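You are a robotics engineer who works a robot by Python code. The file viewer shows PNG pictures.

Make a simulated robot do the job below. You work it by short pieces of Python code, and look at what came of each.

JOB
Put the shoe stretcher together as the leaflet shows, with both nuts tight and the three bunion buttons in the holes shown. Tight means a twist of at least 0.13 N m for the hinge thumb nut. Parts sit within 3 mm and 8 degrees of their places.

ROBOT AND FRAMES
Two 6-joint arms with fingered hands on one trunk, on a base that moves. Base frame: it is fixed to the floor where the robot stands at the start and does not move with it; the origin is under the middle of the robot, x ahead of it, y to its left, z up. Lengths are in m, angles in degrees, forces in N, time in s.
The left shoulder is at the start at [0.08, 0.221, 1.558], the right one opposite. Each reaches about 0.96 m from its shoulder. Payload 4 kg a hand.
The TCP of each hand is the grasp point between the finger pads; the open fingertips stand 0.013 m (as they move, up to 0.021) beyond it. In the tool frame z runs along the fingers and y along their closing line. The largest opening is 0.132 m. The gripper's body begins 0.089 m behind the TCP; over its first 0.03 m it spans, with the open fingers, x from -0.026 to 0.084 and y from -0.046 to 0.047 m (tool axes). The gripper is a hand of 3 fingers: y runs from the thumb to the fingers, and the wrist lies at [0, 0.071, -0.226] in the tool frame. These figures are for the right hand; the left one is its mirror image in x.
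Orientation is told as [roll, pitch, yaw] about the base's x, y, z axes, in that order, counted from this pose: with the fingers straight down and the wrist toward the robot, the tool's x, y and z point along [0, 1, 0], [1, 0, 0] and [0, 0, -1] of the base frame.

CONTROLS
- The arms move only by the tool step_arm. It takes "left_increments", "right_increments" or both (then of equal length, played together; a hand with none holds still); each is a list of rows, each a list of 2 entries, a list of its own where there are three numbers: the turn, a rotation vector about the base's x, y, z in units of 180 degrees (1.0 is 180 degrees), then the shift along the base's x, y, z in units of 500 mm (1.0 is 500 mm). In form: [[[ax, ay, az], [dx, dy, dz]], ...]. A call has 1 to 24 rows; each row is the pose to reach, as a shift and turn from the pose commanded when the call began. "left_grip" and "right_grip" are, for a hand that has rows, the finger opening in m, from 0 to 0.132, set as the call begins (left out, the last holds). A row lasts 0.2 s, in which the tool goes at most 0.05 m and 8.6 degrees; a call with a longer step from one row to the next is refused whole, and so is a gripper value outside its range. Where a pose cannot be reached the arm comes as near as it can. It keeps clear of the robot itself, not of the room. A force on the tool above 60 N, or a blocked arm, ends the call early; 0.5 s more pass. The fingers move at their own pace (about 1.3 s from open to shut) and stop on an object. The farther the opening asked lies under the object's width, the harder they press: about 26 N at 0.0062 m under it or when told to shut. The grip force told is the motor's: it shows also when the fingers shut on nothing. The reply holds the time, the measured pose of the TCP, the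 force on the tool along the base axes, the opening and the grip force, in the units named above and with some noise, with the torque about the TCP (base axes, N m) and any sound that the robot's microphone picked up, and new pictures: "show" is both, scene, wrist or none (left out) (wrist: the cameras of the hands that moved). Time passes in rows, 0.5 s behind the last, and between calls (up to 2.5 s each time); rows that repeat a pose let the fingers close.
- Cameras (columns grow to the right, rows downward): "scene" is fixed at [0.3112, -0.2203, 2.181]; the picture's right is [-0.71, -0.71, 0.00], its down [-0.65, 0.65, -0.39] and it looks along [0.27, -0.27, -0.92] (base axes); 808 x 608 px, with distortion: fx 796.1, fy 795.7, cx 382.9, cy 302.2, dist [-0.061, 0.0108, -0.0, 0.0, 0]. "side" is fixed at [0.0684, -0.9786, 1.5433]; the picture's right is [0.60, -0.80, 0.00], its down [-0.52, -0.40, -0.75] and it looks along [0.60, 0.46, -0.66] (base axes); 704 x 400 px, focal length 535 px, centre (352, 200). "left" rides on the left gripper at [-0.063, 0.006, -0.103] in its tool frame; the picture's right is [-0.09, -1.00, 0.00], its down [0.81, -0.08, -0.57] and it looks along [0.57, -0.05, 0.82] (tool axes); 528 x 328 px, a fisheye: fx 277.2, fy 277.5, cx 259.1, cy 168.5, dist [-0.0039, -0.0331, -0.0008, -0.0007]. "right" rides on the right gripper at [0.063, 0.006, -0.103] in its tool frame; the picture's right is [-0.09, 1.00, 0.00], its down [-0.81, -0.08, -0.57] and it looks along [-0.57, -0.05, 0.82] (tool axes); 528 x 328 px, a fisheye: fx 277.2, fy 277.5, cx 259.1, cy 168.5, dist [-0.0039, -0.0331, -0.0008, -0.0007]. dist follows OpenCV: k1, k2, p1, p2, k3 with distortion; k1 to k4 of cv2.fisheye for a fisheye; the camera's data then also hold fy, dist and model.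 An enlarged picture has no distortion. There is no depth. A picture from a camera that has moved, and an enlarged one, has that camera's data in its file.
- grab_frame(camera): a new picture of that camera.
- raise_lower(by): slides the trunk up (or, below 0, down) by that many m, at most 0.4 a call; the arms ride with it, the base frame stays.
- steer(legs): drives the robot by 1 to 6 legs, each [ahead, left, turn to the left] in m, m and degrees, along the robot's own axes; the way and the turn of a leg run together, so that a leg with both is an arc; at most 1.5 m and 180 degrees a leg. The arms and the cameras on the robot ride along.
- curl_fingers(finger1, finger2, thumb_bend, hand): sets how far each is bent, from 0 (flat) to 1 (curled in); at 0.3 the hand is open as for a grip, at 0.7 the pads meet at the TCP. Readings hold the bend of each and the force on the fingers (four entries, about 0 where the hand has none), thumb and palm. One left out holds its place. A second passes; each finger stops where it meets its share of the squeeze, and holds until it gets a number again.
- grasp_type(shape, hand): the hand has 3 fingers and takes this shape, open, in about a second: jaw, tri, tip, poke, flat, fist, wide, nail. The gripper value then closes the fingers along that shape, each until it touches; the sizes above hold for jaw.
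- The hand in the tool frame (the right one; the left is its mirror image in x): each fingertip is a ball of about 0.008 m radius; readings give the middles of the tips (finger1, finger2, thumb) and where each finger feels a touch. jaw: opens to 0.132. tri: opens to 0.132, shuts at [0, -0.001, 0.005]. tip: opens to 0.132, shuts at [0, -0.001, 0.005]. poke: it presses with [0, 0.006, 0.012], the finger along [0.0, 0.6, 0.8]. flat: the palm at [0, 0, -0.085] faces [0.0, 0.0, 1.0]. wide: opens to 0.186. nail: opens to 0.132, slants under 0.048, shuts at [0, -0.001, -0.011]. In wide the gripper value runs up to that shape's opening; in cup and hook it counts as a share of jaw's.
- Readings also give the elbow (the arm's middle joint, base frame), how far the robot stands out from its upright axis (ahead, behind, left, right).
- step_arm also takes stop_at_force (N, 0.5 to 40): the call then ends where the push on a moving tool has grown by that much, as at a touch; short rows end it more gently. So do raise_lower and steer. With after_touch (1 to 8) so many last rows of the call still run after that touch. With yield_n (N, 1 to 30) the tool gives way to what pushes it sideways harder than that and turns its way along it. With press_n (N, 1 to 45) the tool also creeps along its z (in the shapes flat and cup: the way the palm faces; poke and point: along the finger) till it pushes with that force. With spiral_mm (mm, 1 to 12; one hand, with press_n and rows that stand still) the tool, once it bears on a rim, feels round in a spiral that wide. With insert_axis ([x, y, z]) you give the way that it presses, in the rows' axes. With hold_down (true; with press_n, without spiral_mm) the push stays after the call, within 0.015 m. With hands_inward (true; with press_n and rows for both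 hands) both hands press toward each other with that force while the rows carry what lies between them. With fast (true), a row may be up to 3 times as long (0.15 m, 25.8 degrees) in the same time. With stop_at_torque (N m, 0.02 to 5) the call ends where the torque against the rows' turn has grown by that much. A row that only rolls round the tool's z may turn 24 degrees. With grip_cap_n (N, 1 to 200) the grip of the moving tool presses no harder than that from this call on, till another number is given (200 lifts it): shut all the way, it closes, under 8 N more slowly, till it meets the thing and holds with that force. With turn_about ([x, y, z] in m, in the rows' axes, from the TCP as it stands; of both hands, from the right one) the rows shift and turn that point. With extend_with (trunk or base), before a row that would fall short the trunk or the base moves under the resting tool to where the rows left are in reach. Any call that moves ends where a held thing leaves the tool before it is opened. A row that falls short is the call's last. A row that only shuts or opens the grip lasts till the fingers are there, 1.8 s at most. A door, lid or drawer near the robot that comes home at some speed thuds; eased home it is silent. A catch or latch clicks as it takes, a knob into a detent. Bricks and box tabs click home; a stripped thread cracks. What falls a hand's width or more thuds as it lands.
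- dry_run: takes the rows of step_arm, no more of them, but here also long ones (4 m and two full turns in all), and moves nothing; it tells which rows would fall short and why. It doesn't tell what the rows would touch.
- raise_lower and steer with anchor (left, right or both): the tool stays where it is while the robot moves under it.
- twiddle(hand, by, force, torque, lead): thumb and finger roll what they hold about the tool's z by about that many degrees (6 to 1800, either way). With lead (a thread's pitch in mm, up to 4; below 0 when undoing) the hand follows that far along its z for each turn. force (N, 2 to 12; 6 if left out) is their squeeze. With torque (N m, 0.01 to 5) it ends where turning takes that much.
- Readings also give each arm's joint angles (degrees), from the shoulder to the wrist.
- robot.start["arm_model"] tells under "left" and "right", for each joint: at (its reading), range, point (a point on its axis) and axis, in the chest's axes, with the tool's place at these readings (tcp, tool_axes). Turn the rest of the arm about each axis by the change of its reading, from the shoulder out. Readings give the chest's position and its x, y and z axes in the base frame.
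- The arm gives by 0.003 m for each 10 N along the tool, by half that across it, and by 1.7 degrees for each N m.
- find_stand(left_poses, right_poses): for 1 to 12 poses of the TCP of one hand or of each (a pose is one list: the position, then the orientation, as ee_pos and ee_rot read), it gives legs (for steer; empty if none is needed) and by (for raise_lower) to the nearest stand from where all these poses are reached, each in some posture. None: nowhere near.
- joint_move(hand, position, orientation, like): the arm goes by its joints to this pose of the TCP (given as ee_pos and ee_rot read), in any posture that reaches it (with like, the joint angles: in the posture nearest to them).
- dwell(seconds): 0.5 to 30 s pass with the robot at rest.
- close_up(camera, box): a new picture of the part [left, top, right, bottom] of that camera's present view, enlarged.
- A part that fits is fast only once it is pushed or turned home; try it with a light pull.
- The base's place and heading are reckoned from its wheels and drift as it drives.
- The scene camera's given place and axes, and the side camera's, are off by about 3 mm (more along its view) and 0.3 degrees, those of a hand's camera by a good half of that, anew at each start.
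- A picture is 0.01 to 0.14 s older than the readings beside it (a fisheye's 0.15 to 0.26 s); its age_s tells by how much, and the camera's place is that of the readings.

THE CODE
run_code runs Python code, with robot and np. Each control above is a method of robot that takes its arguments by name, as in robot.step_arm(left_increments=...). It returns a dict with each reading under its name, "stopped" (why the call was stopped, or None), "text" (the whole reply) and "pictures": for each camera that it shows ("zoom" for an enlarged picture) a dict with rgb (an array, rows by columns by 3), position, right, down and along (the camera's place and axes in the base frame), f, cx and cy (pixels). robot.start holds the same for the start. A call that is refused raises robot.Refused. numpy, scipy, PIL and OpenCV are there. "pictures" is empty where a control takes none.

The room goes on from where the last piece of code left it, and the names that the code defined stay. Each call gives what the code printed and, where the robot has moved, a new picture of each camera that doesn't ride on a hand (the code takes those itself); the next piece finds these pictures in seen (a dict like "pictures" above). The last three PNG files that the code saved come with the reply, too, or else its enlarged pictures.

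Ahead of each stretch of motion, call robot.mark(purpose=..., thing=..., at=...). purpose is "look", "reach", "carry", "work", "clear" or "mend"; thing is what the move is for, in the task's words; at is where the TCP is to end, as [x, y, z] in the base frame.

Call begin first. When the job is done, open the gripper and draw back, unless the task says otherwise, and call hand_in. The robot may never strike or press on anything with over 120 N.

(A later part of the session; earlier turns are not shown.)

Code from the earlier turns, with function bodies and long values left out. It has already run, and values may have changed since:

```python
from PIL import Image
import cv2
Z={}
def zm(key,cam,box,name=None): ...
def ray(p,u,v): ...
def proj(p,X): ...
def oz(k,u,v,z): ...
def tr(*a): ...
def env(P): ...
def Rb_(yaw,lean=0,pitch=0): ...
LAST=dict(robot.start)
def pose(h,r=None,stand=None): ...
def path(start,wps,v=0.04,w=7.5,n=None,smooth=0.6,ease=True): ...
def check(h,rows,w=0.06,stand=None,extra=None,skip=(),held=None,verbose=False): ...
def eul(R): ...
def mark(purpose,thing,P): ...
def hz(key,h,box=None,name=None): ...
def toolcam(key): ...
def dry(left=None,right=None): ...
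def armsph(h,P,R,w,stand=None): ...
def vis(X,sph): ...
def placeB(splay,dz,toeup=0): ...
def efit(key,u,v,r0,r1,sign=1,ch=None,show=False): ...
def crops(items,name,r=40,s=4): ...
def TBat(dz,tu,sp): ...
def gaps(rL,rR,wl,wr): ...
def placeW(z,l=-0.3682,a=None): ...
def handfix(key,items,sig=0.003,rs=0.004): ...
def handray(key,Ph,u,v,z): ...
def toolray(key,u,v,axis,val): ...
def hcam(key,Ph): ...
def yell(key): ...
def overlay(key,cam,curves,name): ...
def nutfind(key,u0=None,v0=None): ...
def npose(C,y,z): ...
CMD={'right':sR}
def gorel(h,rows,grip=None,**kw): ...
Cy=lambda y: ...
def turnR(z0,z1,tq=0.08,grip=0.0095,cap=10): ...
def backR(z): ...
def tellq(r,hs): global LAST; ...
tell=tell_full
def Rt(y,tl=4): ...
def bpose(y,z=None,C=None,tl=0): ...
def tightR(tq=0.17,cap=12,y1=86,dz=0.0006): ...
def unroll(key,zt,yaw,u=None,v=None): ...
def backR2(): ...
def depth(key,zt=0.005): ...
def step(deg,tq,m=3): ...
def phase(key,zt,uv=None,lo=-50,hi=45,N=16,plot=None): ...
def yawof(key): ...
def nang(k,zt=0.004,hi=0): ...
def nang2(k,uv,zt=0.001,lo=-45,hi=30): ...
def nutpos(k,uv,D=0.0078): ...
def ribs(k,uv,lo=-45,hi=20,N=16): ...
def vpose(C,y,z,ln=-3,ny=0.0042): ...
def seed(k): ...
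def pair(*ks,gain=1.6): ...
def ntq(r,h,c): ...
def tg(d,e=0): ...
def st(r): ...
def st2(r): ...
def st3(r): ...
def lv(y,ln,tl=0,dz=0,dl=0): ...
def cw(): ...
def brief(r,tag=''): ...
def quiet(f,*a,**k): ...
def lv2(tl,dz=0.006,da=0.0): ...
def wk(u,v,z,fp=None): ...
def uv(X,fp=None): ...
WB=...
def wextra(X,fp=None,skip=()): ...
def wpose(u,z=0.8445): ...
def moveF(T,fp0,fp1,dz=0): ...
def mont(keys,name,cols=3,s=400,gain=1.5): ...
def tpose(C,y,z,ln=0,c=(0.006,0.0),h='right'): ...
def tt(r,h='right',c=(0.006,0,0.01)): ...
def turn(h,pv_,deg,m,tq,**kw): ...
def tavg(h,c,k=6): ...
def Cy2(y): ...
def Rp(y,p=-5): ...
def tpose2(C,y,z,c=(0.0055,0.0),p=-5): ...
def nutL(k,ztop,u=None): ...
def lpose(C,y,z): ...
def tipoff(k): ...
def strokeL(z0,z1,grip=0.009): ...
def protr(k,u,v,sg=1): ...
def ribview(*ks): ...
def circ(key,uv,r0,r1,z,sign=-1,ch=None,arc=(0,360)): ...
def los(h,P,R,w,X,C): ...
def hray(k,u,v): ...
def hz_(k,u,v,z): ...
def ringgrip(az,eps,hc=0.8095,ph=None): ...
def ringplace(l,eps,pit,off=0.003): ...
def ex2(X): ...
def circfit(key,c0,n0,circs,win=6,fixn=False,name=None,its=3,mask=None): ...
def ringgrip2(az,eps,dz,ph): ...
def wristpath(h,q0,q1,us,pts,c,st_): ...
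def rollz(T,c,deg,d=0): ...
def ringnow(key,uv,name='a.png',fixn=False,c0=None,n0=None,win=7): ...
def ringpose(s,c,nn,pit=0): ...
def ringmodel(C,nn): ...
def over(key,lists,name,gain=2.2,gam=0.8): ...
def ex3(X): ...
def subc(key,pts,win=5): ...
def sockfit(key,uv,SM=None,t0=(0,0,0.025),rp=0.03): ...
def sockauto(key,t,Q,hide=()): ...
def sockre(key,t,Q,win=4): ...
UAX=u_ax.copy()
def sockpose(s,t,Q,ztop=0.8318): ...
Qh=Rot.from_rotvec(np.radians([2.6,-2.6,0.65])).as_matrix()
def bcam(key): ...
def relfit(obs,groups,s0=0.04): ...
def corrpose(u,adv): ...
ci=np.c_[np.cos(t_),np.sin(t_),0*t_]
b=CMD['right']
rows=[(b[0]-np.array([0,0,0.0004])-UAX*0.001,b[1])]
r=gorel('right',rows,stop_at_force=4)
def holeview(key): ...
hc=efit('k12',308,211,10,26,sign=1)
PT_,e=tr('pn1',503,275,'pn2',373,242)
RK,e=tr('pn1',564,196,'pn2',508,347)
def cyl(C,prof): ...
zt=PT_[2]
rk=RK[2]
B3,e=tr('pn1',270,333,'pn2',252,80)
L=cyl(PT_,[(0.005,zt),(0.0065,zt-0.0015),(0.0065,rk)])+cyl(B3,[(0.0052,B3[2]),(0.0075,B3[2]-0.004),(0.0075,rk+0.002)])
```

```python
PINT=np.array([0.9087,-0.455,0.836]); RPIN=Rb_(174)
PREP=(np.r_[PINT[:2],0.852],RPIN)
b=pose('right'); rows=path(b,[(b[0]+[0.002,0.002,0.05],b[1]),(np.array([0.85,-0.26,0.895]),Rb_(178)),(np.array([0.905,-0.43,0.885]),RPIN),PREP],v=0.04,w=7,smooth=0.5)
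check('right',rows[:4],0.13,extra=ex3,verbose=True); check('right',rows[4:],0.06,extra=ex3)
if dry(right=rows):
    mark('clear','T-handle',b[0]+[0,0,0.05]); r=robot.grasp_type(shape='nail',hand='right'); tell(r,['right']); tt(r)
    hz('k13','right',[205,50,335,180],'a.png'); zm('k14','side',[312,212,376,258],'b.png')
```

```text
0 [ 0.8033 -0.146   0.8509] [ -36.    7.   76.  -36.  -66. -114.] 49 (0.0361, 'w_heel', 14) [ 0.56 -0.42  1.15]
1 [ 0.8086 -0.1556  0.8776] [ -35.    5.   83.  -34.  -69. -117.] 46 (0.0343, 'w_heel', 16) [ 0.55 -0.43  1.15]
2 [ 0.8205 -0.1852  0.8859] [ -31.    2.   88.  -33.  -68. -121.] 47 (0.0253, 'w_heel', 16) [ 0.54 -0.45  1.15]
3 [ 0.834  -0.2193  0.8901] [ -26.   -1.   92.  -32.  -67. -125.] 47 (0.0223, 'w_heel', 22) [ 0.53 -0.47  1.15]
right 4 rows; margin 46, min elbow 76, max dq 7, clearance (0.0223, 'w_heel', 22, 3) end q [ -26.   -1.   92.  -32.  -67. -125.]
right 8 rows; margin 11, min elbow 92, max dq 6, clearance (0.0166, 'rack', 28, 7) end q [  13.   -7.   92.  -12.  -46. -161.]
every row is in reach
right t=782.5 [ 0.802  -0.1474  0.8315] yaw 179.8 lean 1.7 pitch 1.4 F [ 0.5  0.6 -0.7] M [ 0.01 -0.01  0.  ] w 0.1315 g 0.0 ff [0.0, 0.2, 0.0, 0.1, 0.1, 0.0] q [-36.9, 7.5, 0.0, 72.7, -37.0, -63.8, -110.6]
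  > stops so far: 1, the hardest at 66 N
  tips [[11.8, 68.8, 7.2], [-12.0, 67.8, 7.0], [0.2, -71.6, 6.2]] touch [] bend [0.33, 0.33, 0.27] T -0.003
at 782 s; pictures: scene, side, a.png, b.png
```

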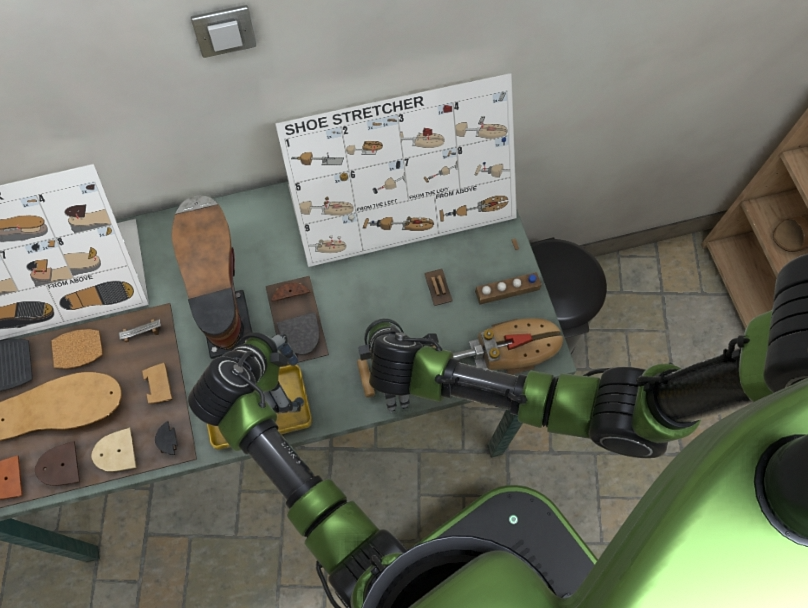

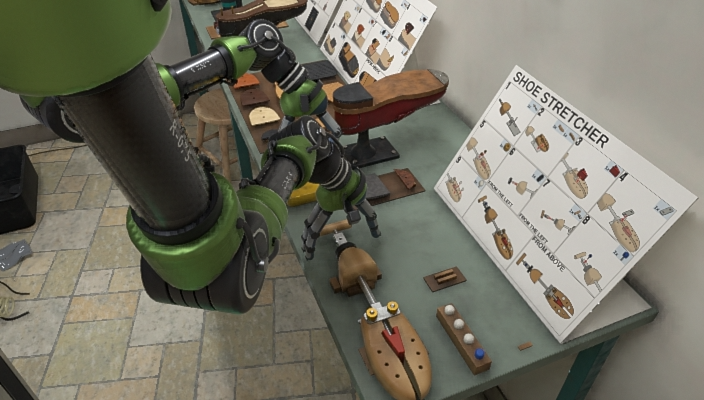

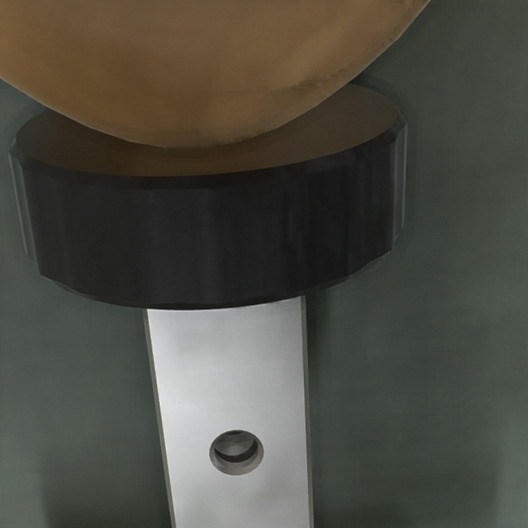

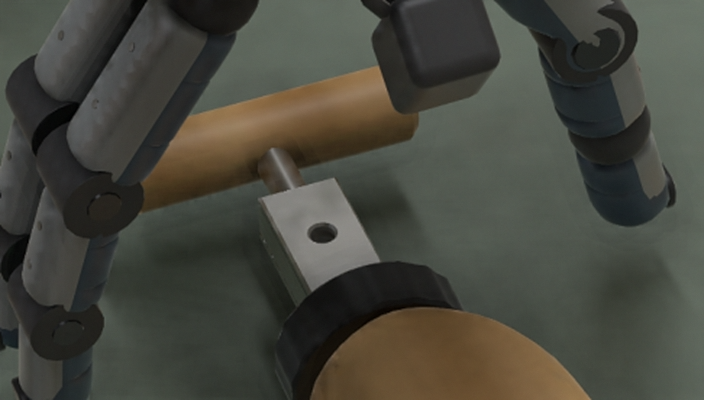

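```python
CMD['right']=pose('right'); b=CMD['right']; rows=path(b,[(b[0]+[0.002,0.002,0.05],b[1]),(np.array([0.85,-0.26,0.895]),Rb_(178)),(np.array([0.905,-0.43,0.885]),RPIN),PREP],v=0.04,w=7,smooth=0.5)
mark('reach','blue pin',PREP[0]); r=gorel('right',rows,0.020); tt(r)
hz('p1','right',None,'a.png'); hz('p2','right',[205,85,325,205],'b.png'); zm('p3','side',[448,310,518,376],'c.png')
```

```text
right t=786.1 [ 0.9073 -0.4518  0.8524] yaw 173.8 lean -0.3 pitch -0.0 F [-0.7 -0.3  0.1] M [0.   0.   0.02] w 0.0196 g 0.0 ff [0.0, 0.0, 0.1, 0.0, 0.1, 0.0] q [12.3, -7.6, 0.0, 92.8, -12.7, -46.6, -159.6]
  > right joints allow a turn about the tool's z of: [130.0, 0.0]
  > stops so far: 1, the hardest at 66 N
  tips [[12.1, 17.1, -11.2], [-12.0, 17.8, -10.6], [-0.3, -18.9, -12.4]] touch [] bend [0.7, 0.7, 0.48] T 0.024
at 786 s; pictures: scene, side, a.png, b.png, c.png
```

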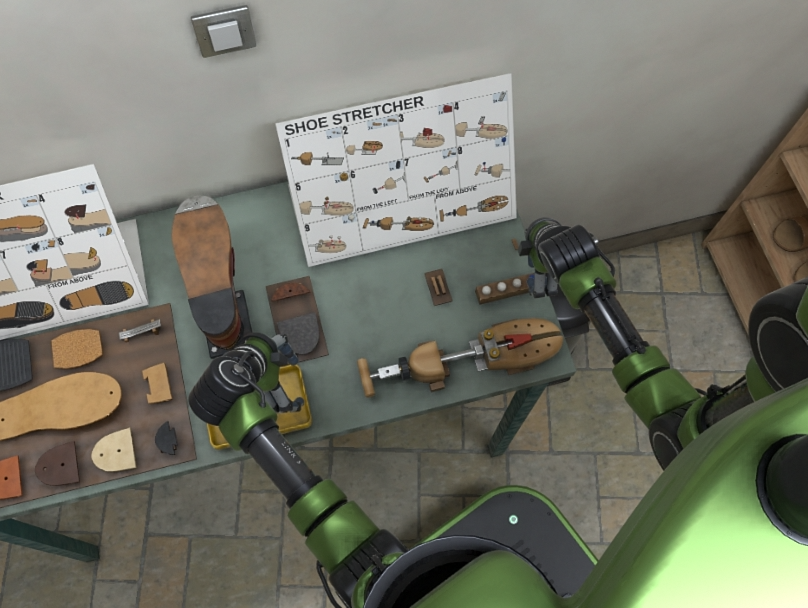

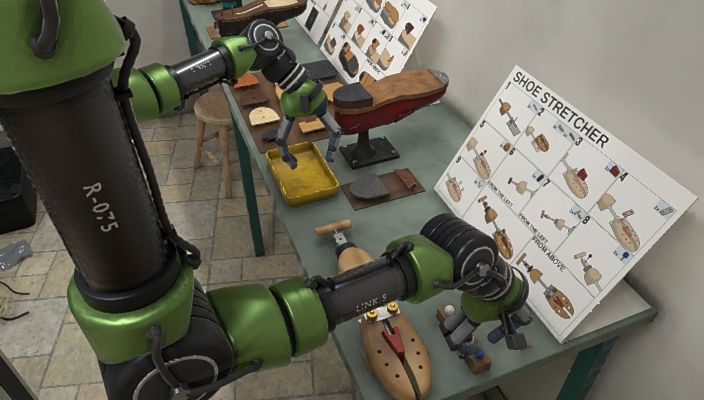

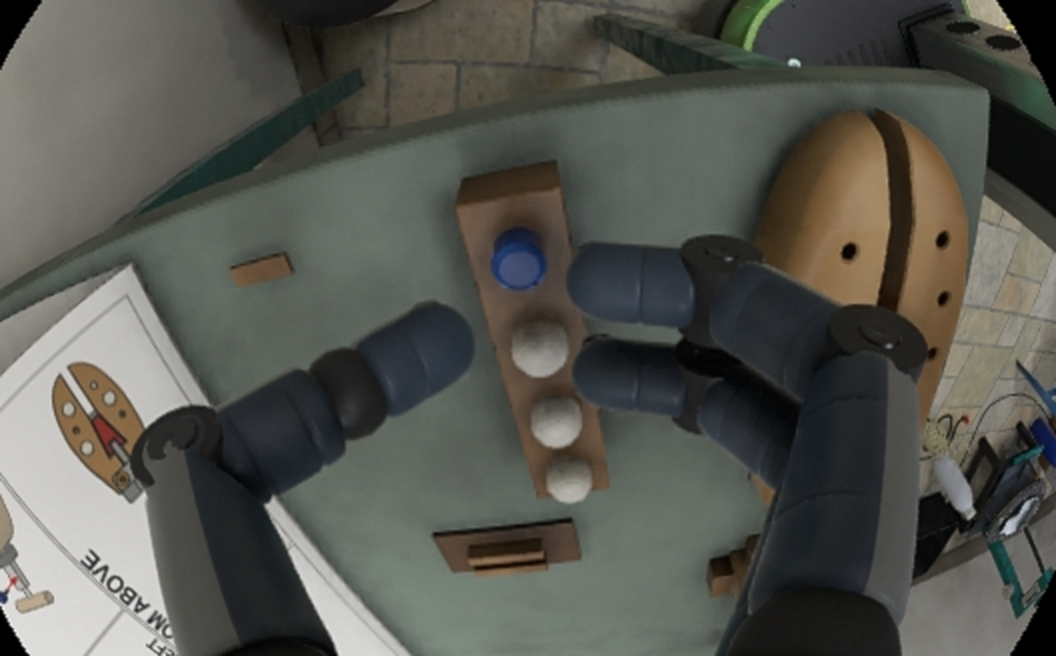

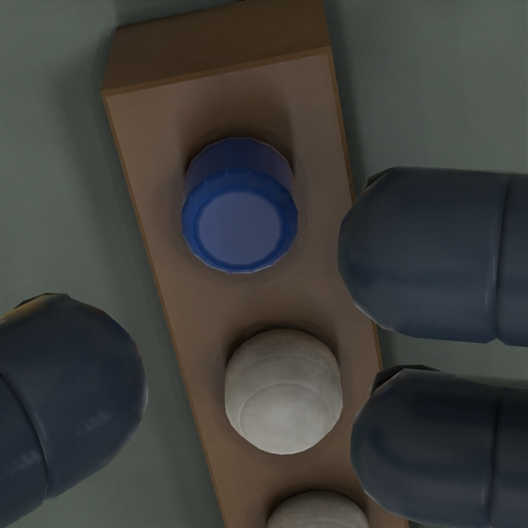

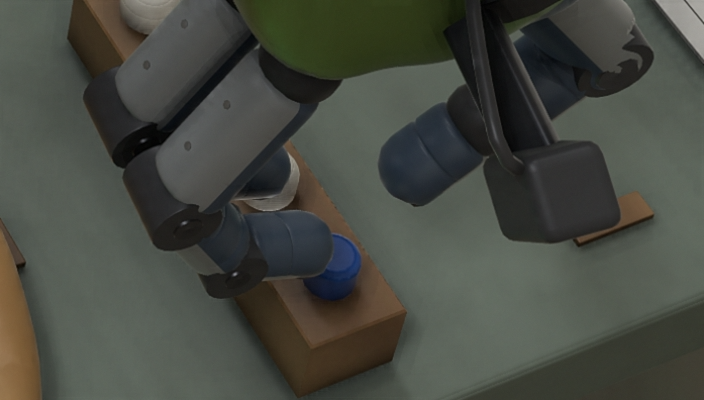

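```python
RK2=oz('pn1',633,386,0.8238); print(RK2)
e=efit('p2',238,227,32,48,sign=-1,ch=[1,1,0.5]); print(e); e2=efit('p2',239.5,221,48,64,sign=1,ch=[2,0,-1]); print(e2)
Pt,Rt=handfix('p2',[(PINT,e[0],e[1]),(np.array([0.9224,-0.4701,0.8238]),103,93),(RK2,331,46)])
tp=Rt.T@(PINT-Pt); print('pin top in tool',tp*1000)
cam=toolcam('p2'); dist=(tp-cam['position'])@cam['along']; print('D top face',max(e[2:4])*dist/cam['f']*1000,'D head',max(e2[2:4])*(dist+0.0015)/cam['f']*1000)
zm('p4','scene',[355,352,415,400],'a.png'); zm('p5','side',[312,212,376,258],'b.png')
```

```text
[ 0.8947 -0.4698  0.8238]
(239.1, 227.9, 72.9, 81.9, 0.19)
(239.3, 219.4, 104.1, 116.5, 0.28)
pnp rms 0.10 mm, sd [0.4 0.1 0.8] [0.2 0.2 0.2]
right hand at [ 0.9092 -0.4547  0.8522] yaw 173.6 lean -0.3 pitch -0.0 reading [ 0.9073 -0.4518  0.8524] yaw 173.8 lean -0.3 pitch -0.0 diff [ 1.8 -2.9 -0.2]
pin top in tool [ 0.4013  0.434  16.1644]
D top face 9.621262256272072 D head 13.836426333863114
at 786 s; pictures: a.png, b.png
```

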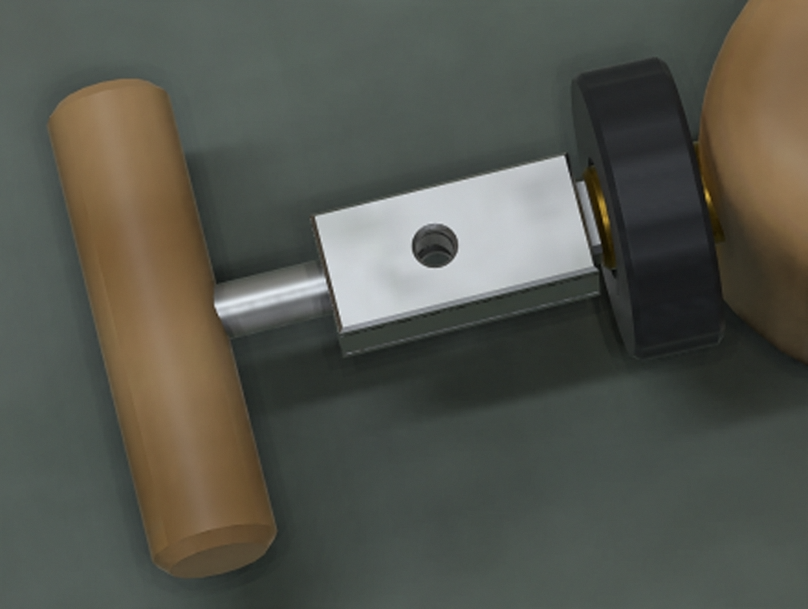

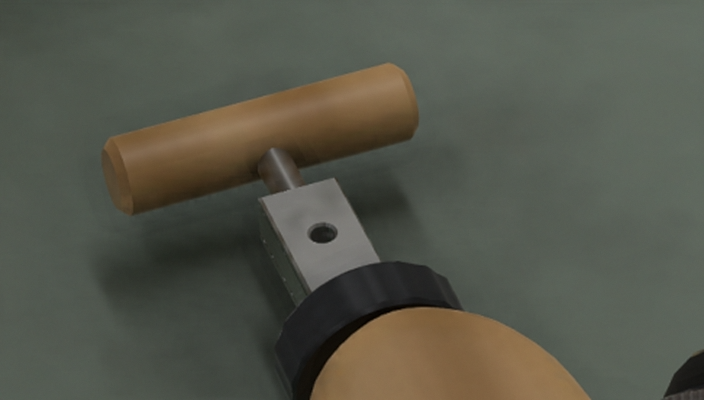

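```python
HH,e=tr('p4',435,245.5,'p5',322,233); print('socket hole',HH,e)
b=CMD['right']; gp=np.array([0,0.0024,-0.0115])   # grip centre in tool
pin_c=b[0]+b[1]@tp            # pin top in command coordinates
RG=Rp(174,-2.5); print(eul(RG))
if not (eul(RG).split('pitch ')[1][0]!='-'): RG=Rp(174,2.5)
RG=RG@(Rb_(174).T@b[1]); print(eul(RG))
T1_=(pin_c+[0,0,0.004]-RG@gp,RG); rows=path(b,[T1_],n=3)
r=gorel('right',rows,0.013); tt(r)
hz('p6','right',[215,115,305,205],'a.png'); zm('p7','side',[458,330,498,372],'b.png')
```

```text
socket hole [ 0.8015 -0.1466  0.832 ] [0.12, 0.12]
yaw 174.0 lean -0.3 pitch 2.5
yaw 174.0 lean -0.3 pitch 2.5
right t=787.1 [ 0.9097 -0.4535  0.8288] yaw 173.8 lean -0.4 pitch 2.4 F [ 1.3 -0.7  0.6] M [ 0.01 -0.02 -0.02] w 0.0129 g 0.0 ff [0.0, 0.1, 0.0, 0.0, 0.0, 0.0] q [13.0, -5.2, 0.0, 86.8, -11.8, -45.3, -160.3]
  > right joints allow a turn about the tool's z of: [150.0, 0.0]
  > stops so far: 1, the hardest at 66 N
  tips [[11.9, 13.4, -11.1], [-11.3, 13.2, -11.3], [0.2, -14.0, -13.2]] touch [] bend [0.72, 0.72, 0.53] T -0.029
at 787 s; pictures: scene, side, a.png, b.png
```

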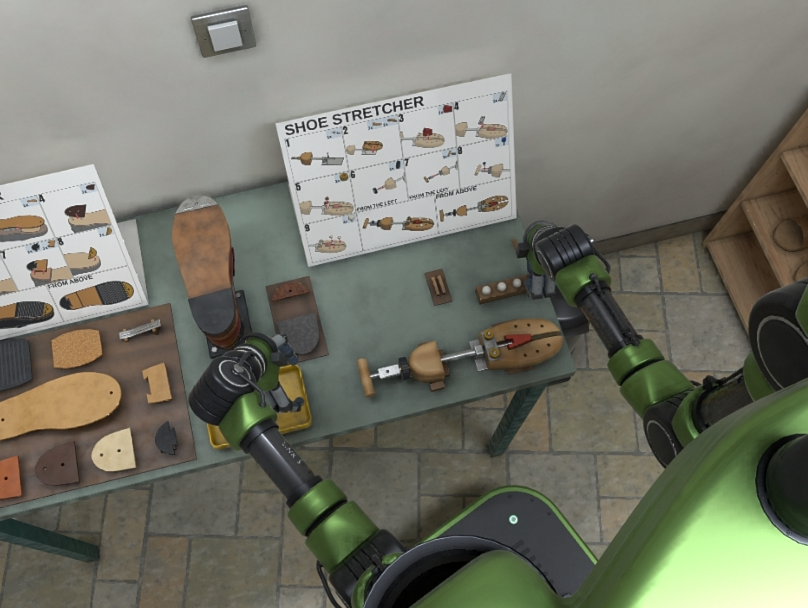

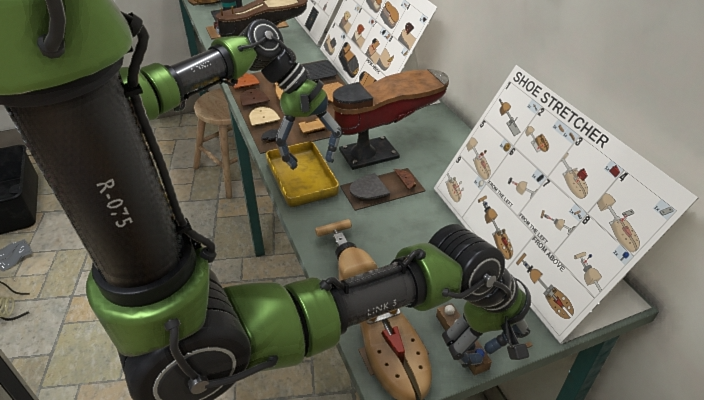

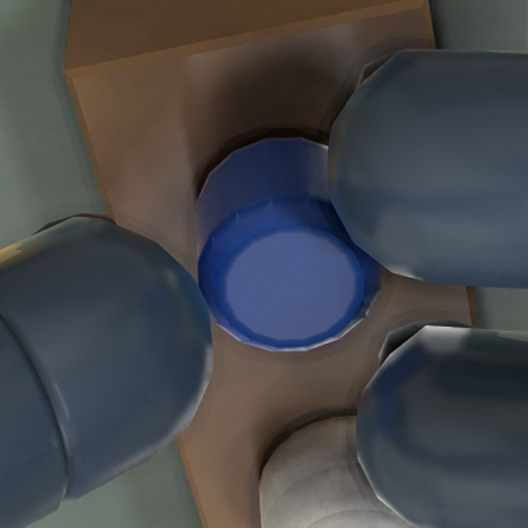

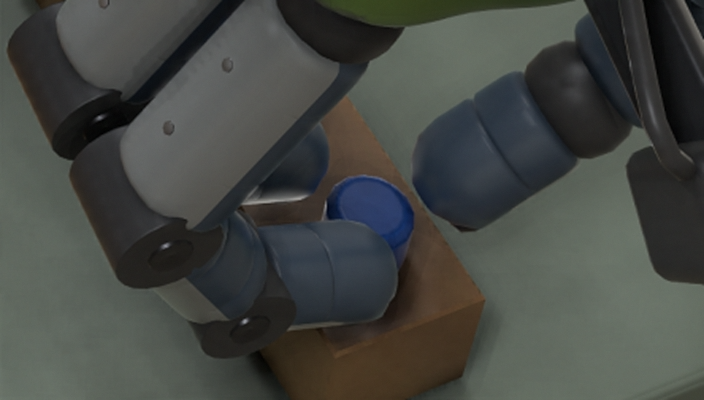

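```python
e=efit('p6',292,281,52,74,sign=-1,ch=[1,1,0.5]); print(e)
Pt,Rt=handfix('p6',[(PINT,e[0],e[1]),(np.array([0.9224,-0.4701,0.8238]),65,72),(RK2,429,-1)])
tp=Rt.T@(PINT-Pt); print('pin top in tool',tp*1000,'grip centre rel pin top (bench)',(Rt@(gp-tp))*1000)
cam=toolcam('p6'); dist=(tp-cam['position'])@cam['along']; print('D top face',max(e[2:4])*dist/cam['f']*1000)
im=np.clip(Z['p6']['rgb']*1.3,0,255).astype(np.uint8).copy()
for p in LAST['right_fingertips']:
    q=proj(cam,np.array(p)[None])[0]; rr=0.008*cam['f']/((np.array(p)-cam['position'])@cam['along']); cv2.circle(im,(int(q[0]),int(q[1])),int(rr),(255,0,0),1)
Image.fromarray(im).save('a.png')
```

```text
(291.0, 291.8, 121.1, 131.6, 1.21)
pnp rms 0.05 mm, sd [0.3 0.1 0.6] [0.2 0.2 0.2]
right hand at [ 0.9107 -0.4558  0.8274] yaw 173.8 lean -0.4 pitch 2.4 reading [ 0.9097 -0.4535  0.8288] yaw 173.8 lean -0.4 pitch 2.4 diff [ 1.  -2.3 -1.4]
pin top in tool [-0.6288  2.4388 -8.5306] grip centre rel pin top (bench) [ 0.0929 -0.6486  2.9639]
D top face 9.650825454705574
at 787 s; pictures: a.png
```

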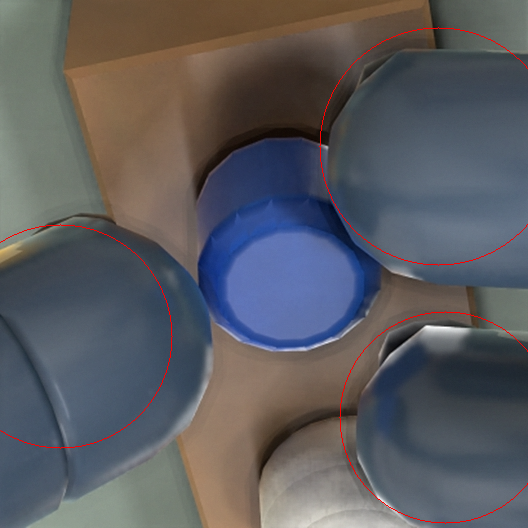

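```python
for nm,u,v,z_ in (('thumb',103,330,-0.0128),('f1',445,168,-0.0112),('f2',462,430,-0.0112)): print(nm,toolray('p6',u,v,2,z_)*1000)
Pt,Rt=handfix('p6',[(PINT,292,281),(np.array([0.9224,-0.4701,0.8238]),65,72),(RK2,429,-1)])
tp=Rt.T@(PINT-Pt); print('pin top in tool',tp*1000)
```

```text
thumb [  0.1726 -11.0142 -12.8   ]
f1 [ 10.243   13.7606 -11.2   ]
f2 [-12.729   14.4027 -11.2   ]
pnp rms 0.14 mm, sd [0.3 0.1 0.6] [0.2 0.2 0.2]
right hand at [ 0.9107 -0.4564  0.8291] yaw 173.7 lean -0.4 pitch 2.4 reading [ 0.9097 -0.4535  0.8288] yaw 173.8 lean -0.4 pitch 2.4 diff [ 0.9 -2.9  0.3]
pin top in tool [-1.2259  2.4241 -6.8398]
at 787 s; pictures: none, as the robot has not moved
```

```python
b=CMD['right']; sh_=b[1]@np.array([-0.0006,-0.0019,0]); sh_[2]=0
rows=[(b[0]+sh_+[0,0,-z],b[1]) for z in (0.0008,0.003,0.005,0.0065,0.0078,0.009,0.010)]
mark('reach','blue pin',rows[-2][0]); r=gorel('right',rows,stop_at_force=2.2); tt(r)
hz('p8','right',[215,125,305,215],'a.png'); zm('p9','side',[458,330,498,372],'b.png')
```

```text
right t=789.0 [ 0.9132 -0.4535  0.8202] yaw 173.7 lean -0.5 pitch 2.3 F [-0.2 -0.7  0. ] M [ 0.   -0.02  0.01] w 0.0133 g 0.1 ff [0.5, 0.0, 0.0, 0.0, 0.1, 0.0] q [13.0, -4.4, 0.0, 84.7, -12.2, -43.9, -159.8]
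STOPPED: stopped in row 7 (right hand): the force on the tool changed by as much as was asked; the commanded pose now lies on the row's line, as far along as the tool got
  > right joints allow a turn about the tool's z of: [340.0, 0.0]
  > stops so far: 1, the hardest at 66 N
  > stopped in row 7 (right hand): the force on the tool changed by as much as was asked; the commanded pose now lies on the row's line, as far along as the tool got
  tips [[11.8, 14.4, -10.5], [-12.1, 15.4, -10.6], [-0.5, -14.8, -11.6]] touch [[12.4, 11.1, -3.5], None, None] bend [0.72, 0.72, 0.52] T 0.010
at 789 s; pictures: scene, side, a.png, b.png
```

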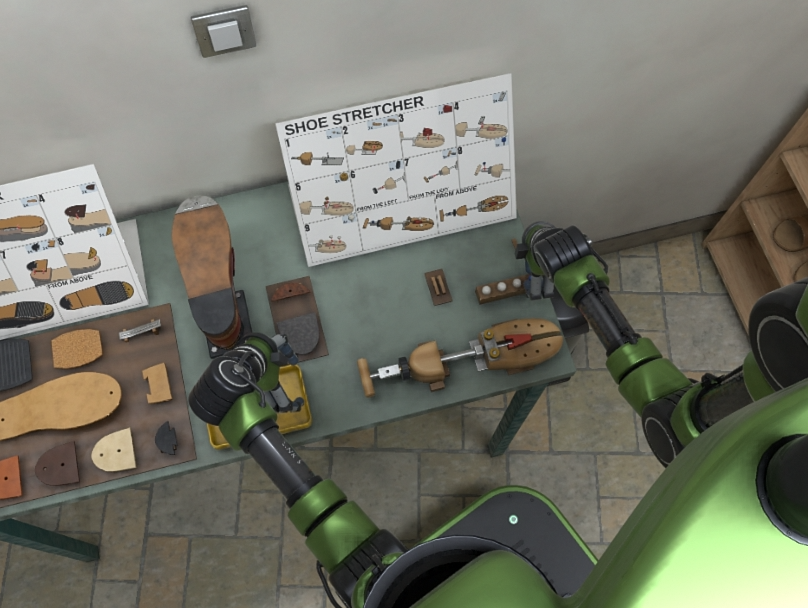

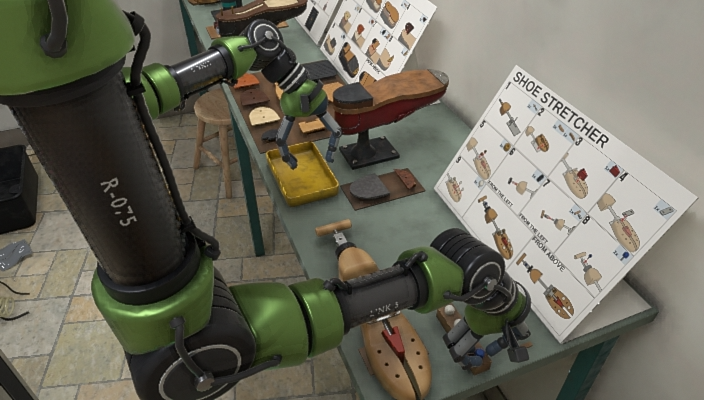

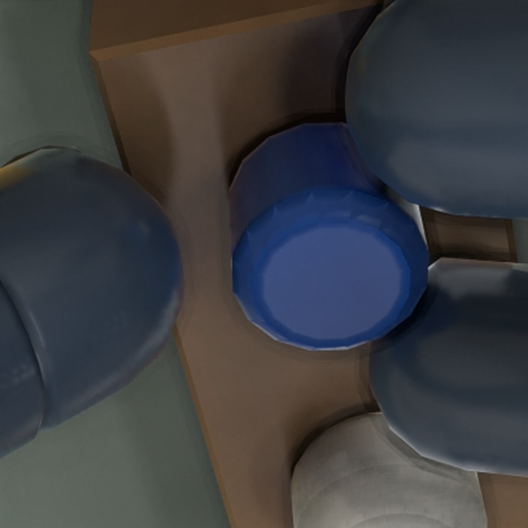

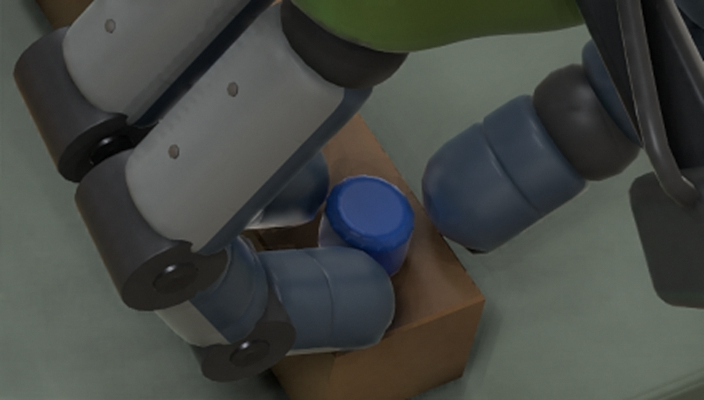

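```python
def pintop(key,u,v,z0):
    cam=toolcam(key); P,R=pose('right',Z[key]['r']); nb=R.T@np.array([0,0,1.]); o,d=ray(cam,u,v); return o+d*(z0-o[2])/d[2]
tp=pintop('p8',332,280,-0.0155); print(tp*1000)
for nm,u,v,z_ in (('thumb',70,262,-0.0128),('f1',463,100,-0.0112),('f2',474,365,-0.0112)): print(nm,toolray('p8',u,v,2,z_)*1000)
b=CMD['right']; sh_=b[1]@np.array([0,0.001,0]); sh_[2]=0.0008
r=gorel('right',[(b[0]+sh_,b[1])]*4,0.004,grip_cap_n=5); tt(r)
hz('p10','right',[215,125,305,215],'a.png'); zm('p11','side',[458,330,498,372],'b.png')
```

```text
[ -0.229    5.2418 -15.5   ]
thumb [  1.1034 -13.1463 -12.8   ]
f1 [ 10.7228  14.9587 -11.2   ]
f2 [-12.2456  15.2854 -11.2   ]
right t=790.4 [ 0.9112 -0.4551  0.8215] yaw 173.7 lean -0.5 pitch 2.3 F [ 2.9 -0.6 -0.7] M [0.03 0.01 0.02] w 0.0085 g 5.2 ff [0.4, 0.3, 0.1, 0.0, 3.4, 0.1] q [13.1, -4.6, 0.0, 84.9, -12.1, -43.9, -160.0]
  > right joints allow a turn about the tool's z of: [340.0, 0.0]
  > stops so far: 1, the hardest at 66 N
  tips [[11.9, 10.2, -12.4], [-12.6, 10.9, -12.1], [0.2, -13.0, -12.0]] touch [[6.7, 5.8, -11.5], [-4.9, 7.2, -11.3], [4.1, -11.6, -2.4]] bend [0.74, 0.73, 0.54] T 0.002
at 790 s; pictures: scene, side, a.png, b.png
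```

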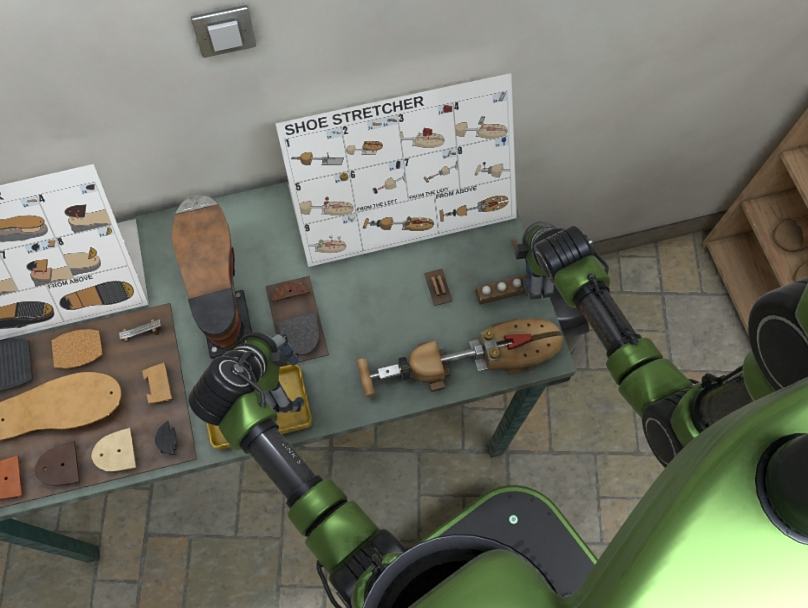

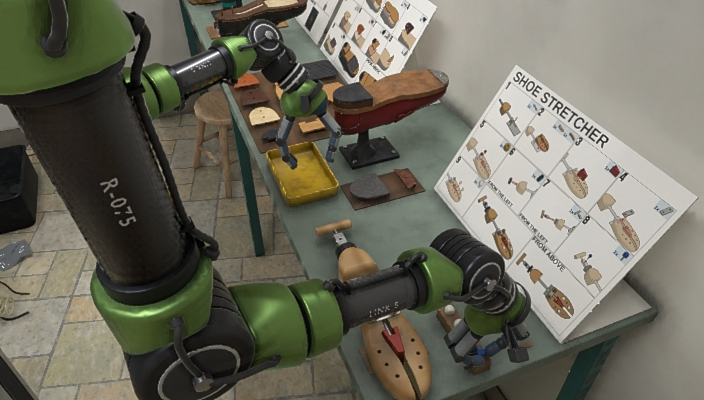

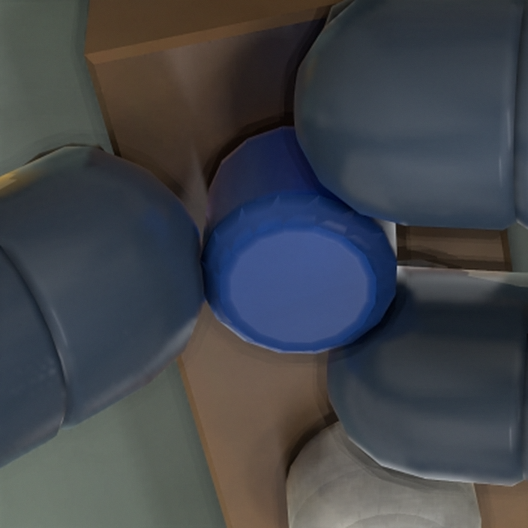

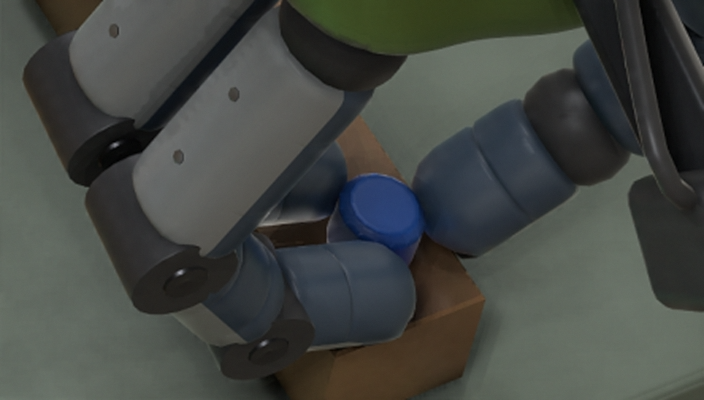

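```python
b=CMD['right']; rows=[(b[0]+[0,0,z],b[1]) for z in (0.0008,0.0016,0.0024,0.003)]
mark('carry','blue pin',b[0]+[0,0,0.03]); r=gorel('right',rows); tt(r)
hz('p12','right',[215,125,305,215],'a.png'); zm('p13','side',[458,330,498,372],'b.png')
```

```text
right t=791.8 [ 0.9109 -0.4531  0.8237] yaw 173.7 lean -0.5 pitch 2.3 F [ 0.1  0.4 -0.3] M [-0.02 -0.01 -0.03] w 0.0058 g 3.7 ff [1.3, 0.9, 0.0, 0.0, 1.5, 0.0] q [12.9, -4.6, 0.0, 85.4, -12.1, -44.4, -160.0]
  > right joints allow a turn about the tool's z of: [340.0, 0.0]
  > stops so far: 1, the hardest at 66 N
  tips [[11.8, 10.4, -10.8], [-12.6, 10.9, -12.1], [0.2, -11.6, -11.6]] touch [[6.5, 6.7, -11.3], [-5.8, 5.8, -7.1], [0.2, -3.7, -12.2]] bend [0.74, 0.73, 0.56] T -0.030
at 792 s; pictures: scene, side, a.png, b.png
```

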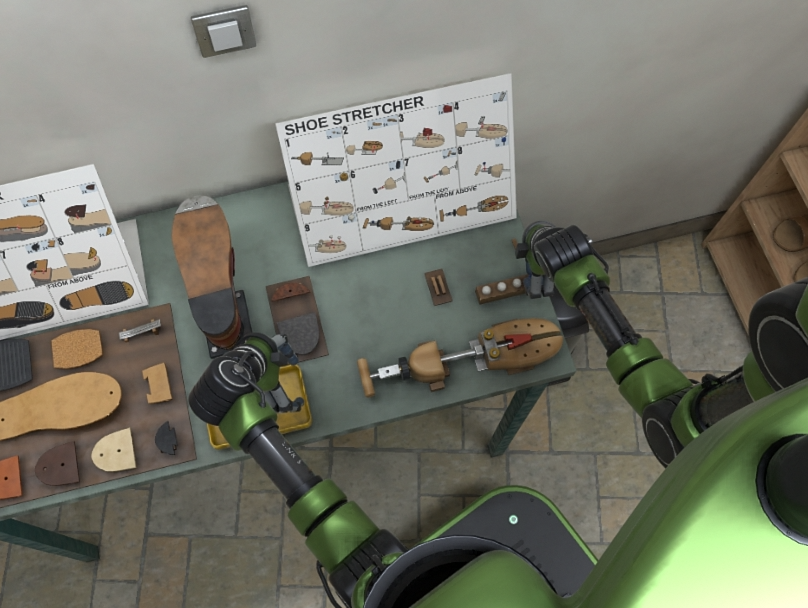

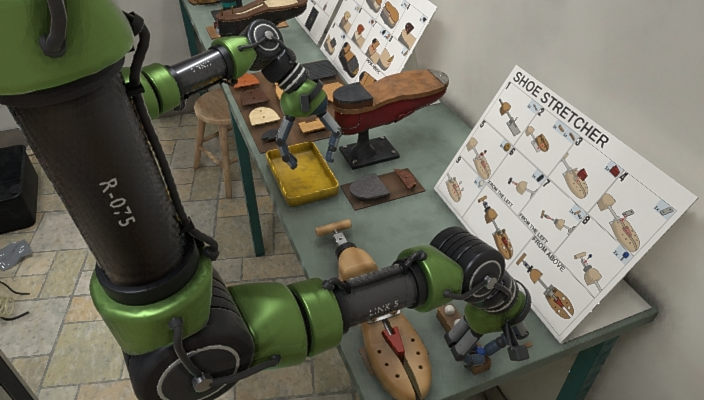

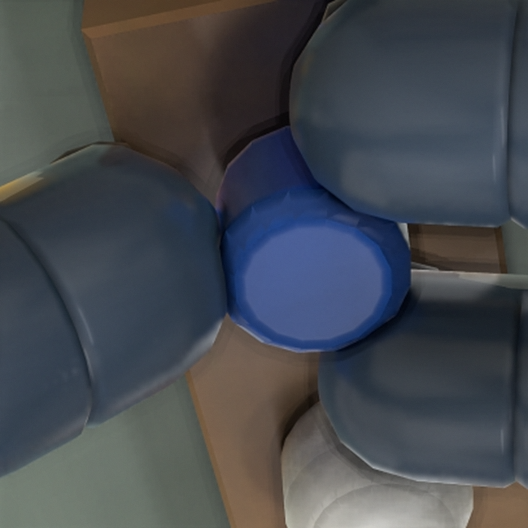

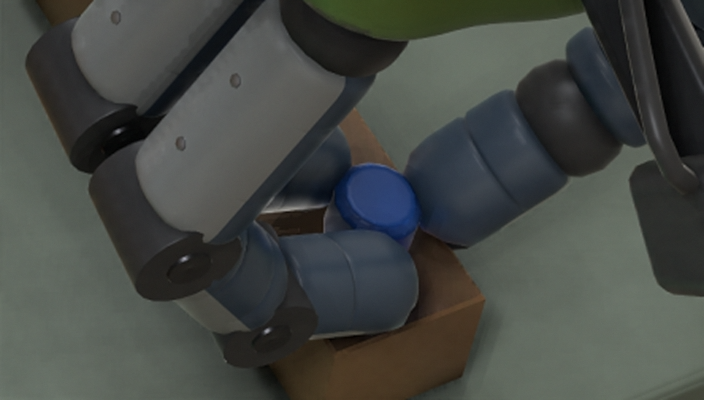

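```python
b=CMD['right']; rows=[(b[0]+[0,0,z],b[1]) for z in (0.004,0.010,0.017,0.024,0.029)]
r=gorel('right',rows); tt(r)
hz('p14','right',[215,110,305,200],'a.png'); zm('p15','side',[458,322,498,364],'b.png')
```

```text
right t=793.3 [ 0.9118 -0.4541  0.8522] yaw 173.7 lean -0.5 pitch 2.3 F [ 1.   0.6 -0.4] M [-0.02  0.03  0.  ] w 0.0052 g 3.2 ff [1.6, 0.9, 0.0, 0.0, 2.4, 0.0] q [13.0, -5.7, 0.0, 91.5, -11.1, -49.3, -161.4]
  > right joints allow a turn about the tool's z of: [120.0, 0.0]
  > stops so far: 1, the hardest at 66 N
  tips [[11.8, 10.4, -10.8], [-11.1, 10.1, -10.9], [0.1, -10.1, -12.4]] touch [[5.6, 6.0, -10.4], [-5.8, 6.4, -11.6], [-0.4, -4.2, -11.8]] bend [0.74, 0.74, 0.56] T -0.005
at 793 s; pictures: scene, side, a.png, b.png
```

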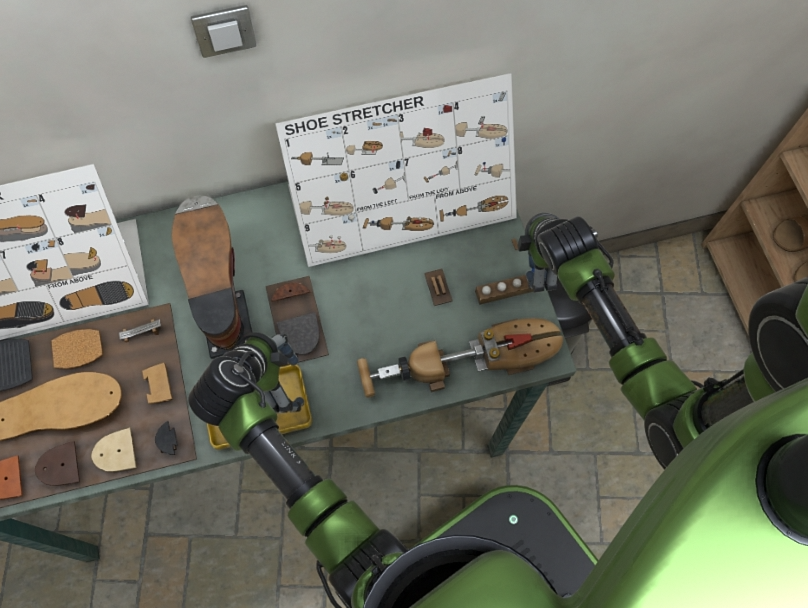

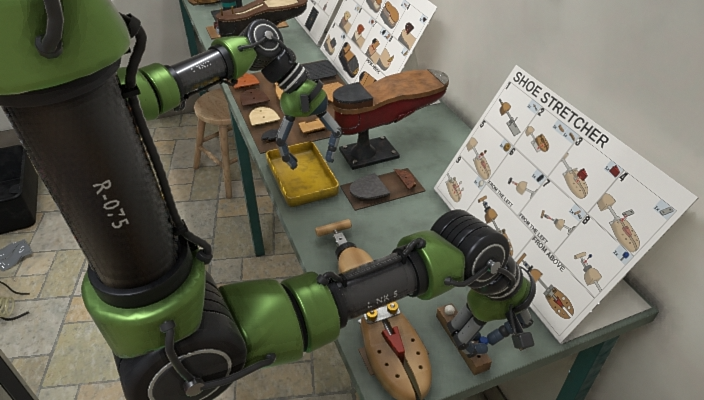

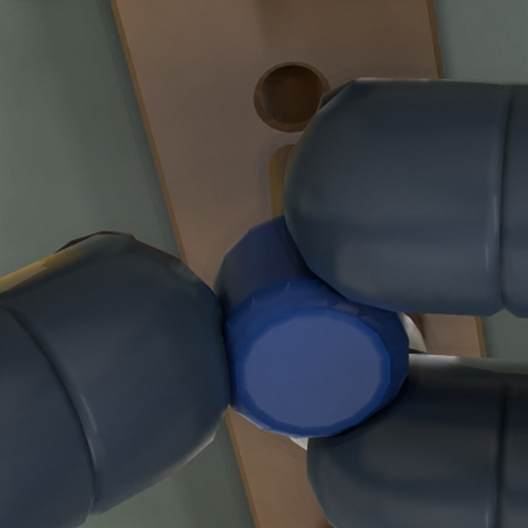

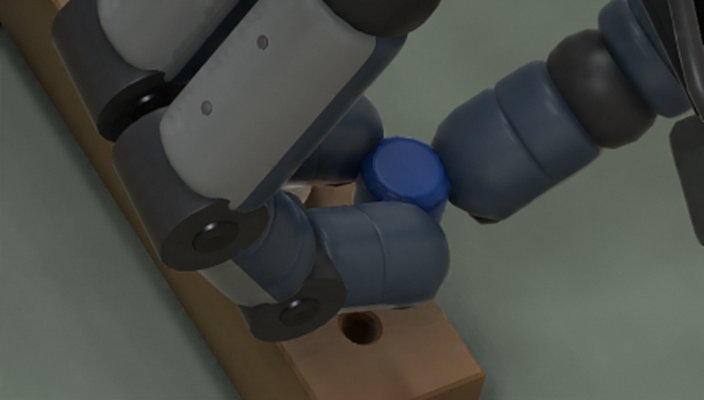

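```python
tpin=pintop('p14',310,366,-0.015); print(tpin*1000)
WB['w_ring']=([-0.1675,-0.021,0.79],[-0.1545,0.023,0.8467]); WB['w_sock']=([-0.2075,-0.007,0.79],[-0.170,0.012,0.832]); WB['w_bar']=([-0.2395,-0.033,0.79],[-0.2225,0.038,0.834])
CMD['right']=pose('right'); b=CMD['right']; HH=np.array([0.8015,-0.1466,0.832])
PP=(np.r_[(HH-b[1]@(tpin+[0,0,0.025]))[:2]+[-0.002,0.002],0.854],b[1])
rows=path(b,[(np.array([0.90,-0.42,0.872]),b[1]),(np.array([0.865,-0.22,0.875]),b[1]),(PP[0]+[0.015,0,0.012],b[1]),PP],v=0.038,smooth=0.6)
check('right',rows,0.005,extra=ex3); tipt=tpin+[0,0,0.029]
print([round(min(float(v.min()) for v in {**env((T[0]+T[1]@tipt)[None]),**ex3((T[0]+T[1]@tipt)[None])}.values()),4) for T in rows]); print(gaps([CMD['left']],rows[-3:],0.056,0.01))
if dry(right=rows):
    mark('carry','blue pin',PP[0]); r=gorel('right',rows); tt(r)
    hz('p16','right',[215,110,305,200],'a.png'); hz('p17','left',[245,175,310,240],'b.png'); zm('p18','side',[318,214,362,252],'c.png')
```

```text
[ -0.2057   3.7434 -15.    ]
right 11 rows; margin 14, min elbow 76, max dq 7, clearance (0.0041, 'w_heel', 16, 7) end q [ -36.    8.   76.  -36.  -69. -108.]
[0.0099, 0.0198, 0.0233, 0.0311, 0.0504, 0.0403, 0.0278, 0.0124, 0.0088, 0.013, 0.0072]
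[0.128 0.113 0.109]
every row is in reach
right t=796.1 [ 0.8032 -0.1424  0.8563] yaw 173.7 lean -0.4 pitch 2.2 F [-1.   0.8 -0.2] M [0.01 0.01 0.01] w 0.0052 g 3.6 ff [1.4, 1.2, 0.0, 0.1, 2.4, 0.0] q [-36.7, 7.3, 0.0, 77.4, -35.8, -69.8, -108.0]
  > right joints allow a turn about the tool's z of: [300.0, -50.0]
  > stops so far: 1, the hardest at 66 N
  tips [[11.8, 10.4, -10.8], [-11.1, 10.1, -10.9], [0.1, -10.1, -12.4]] touch [[5.9, 6.2, -11.8], [-6.0, 6.3, -11.2], [0.4, -3.6, -11.7]] bend [0.74, 0.74, 0.56] T 0.016
at 796 s; pictures: scene, side, a.png, b.png, c.png
```

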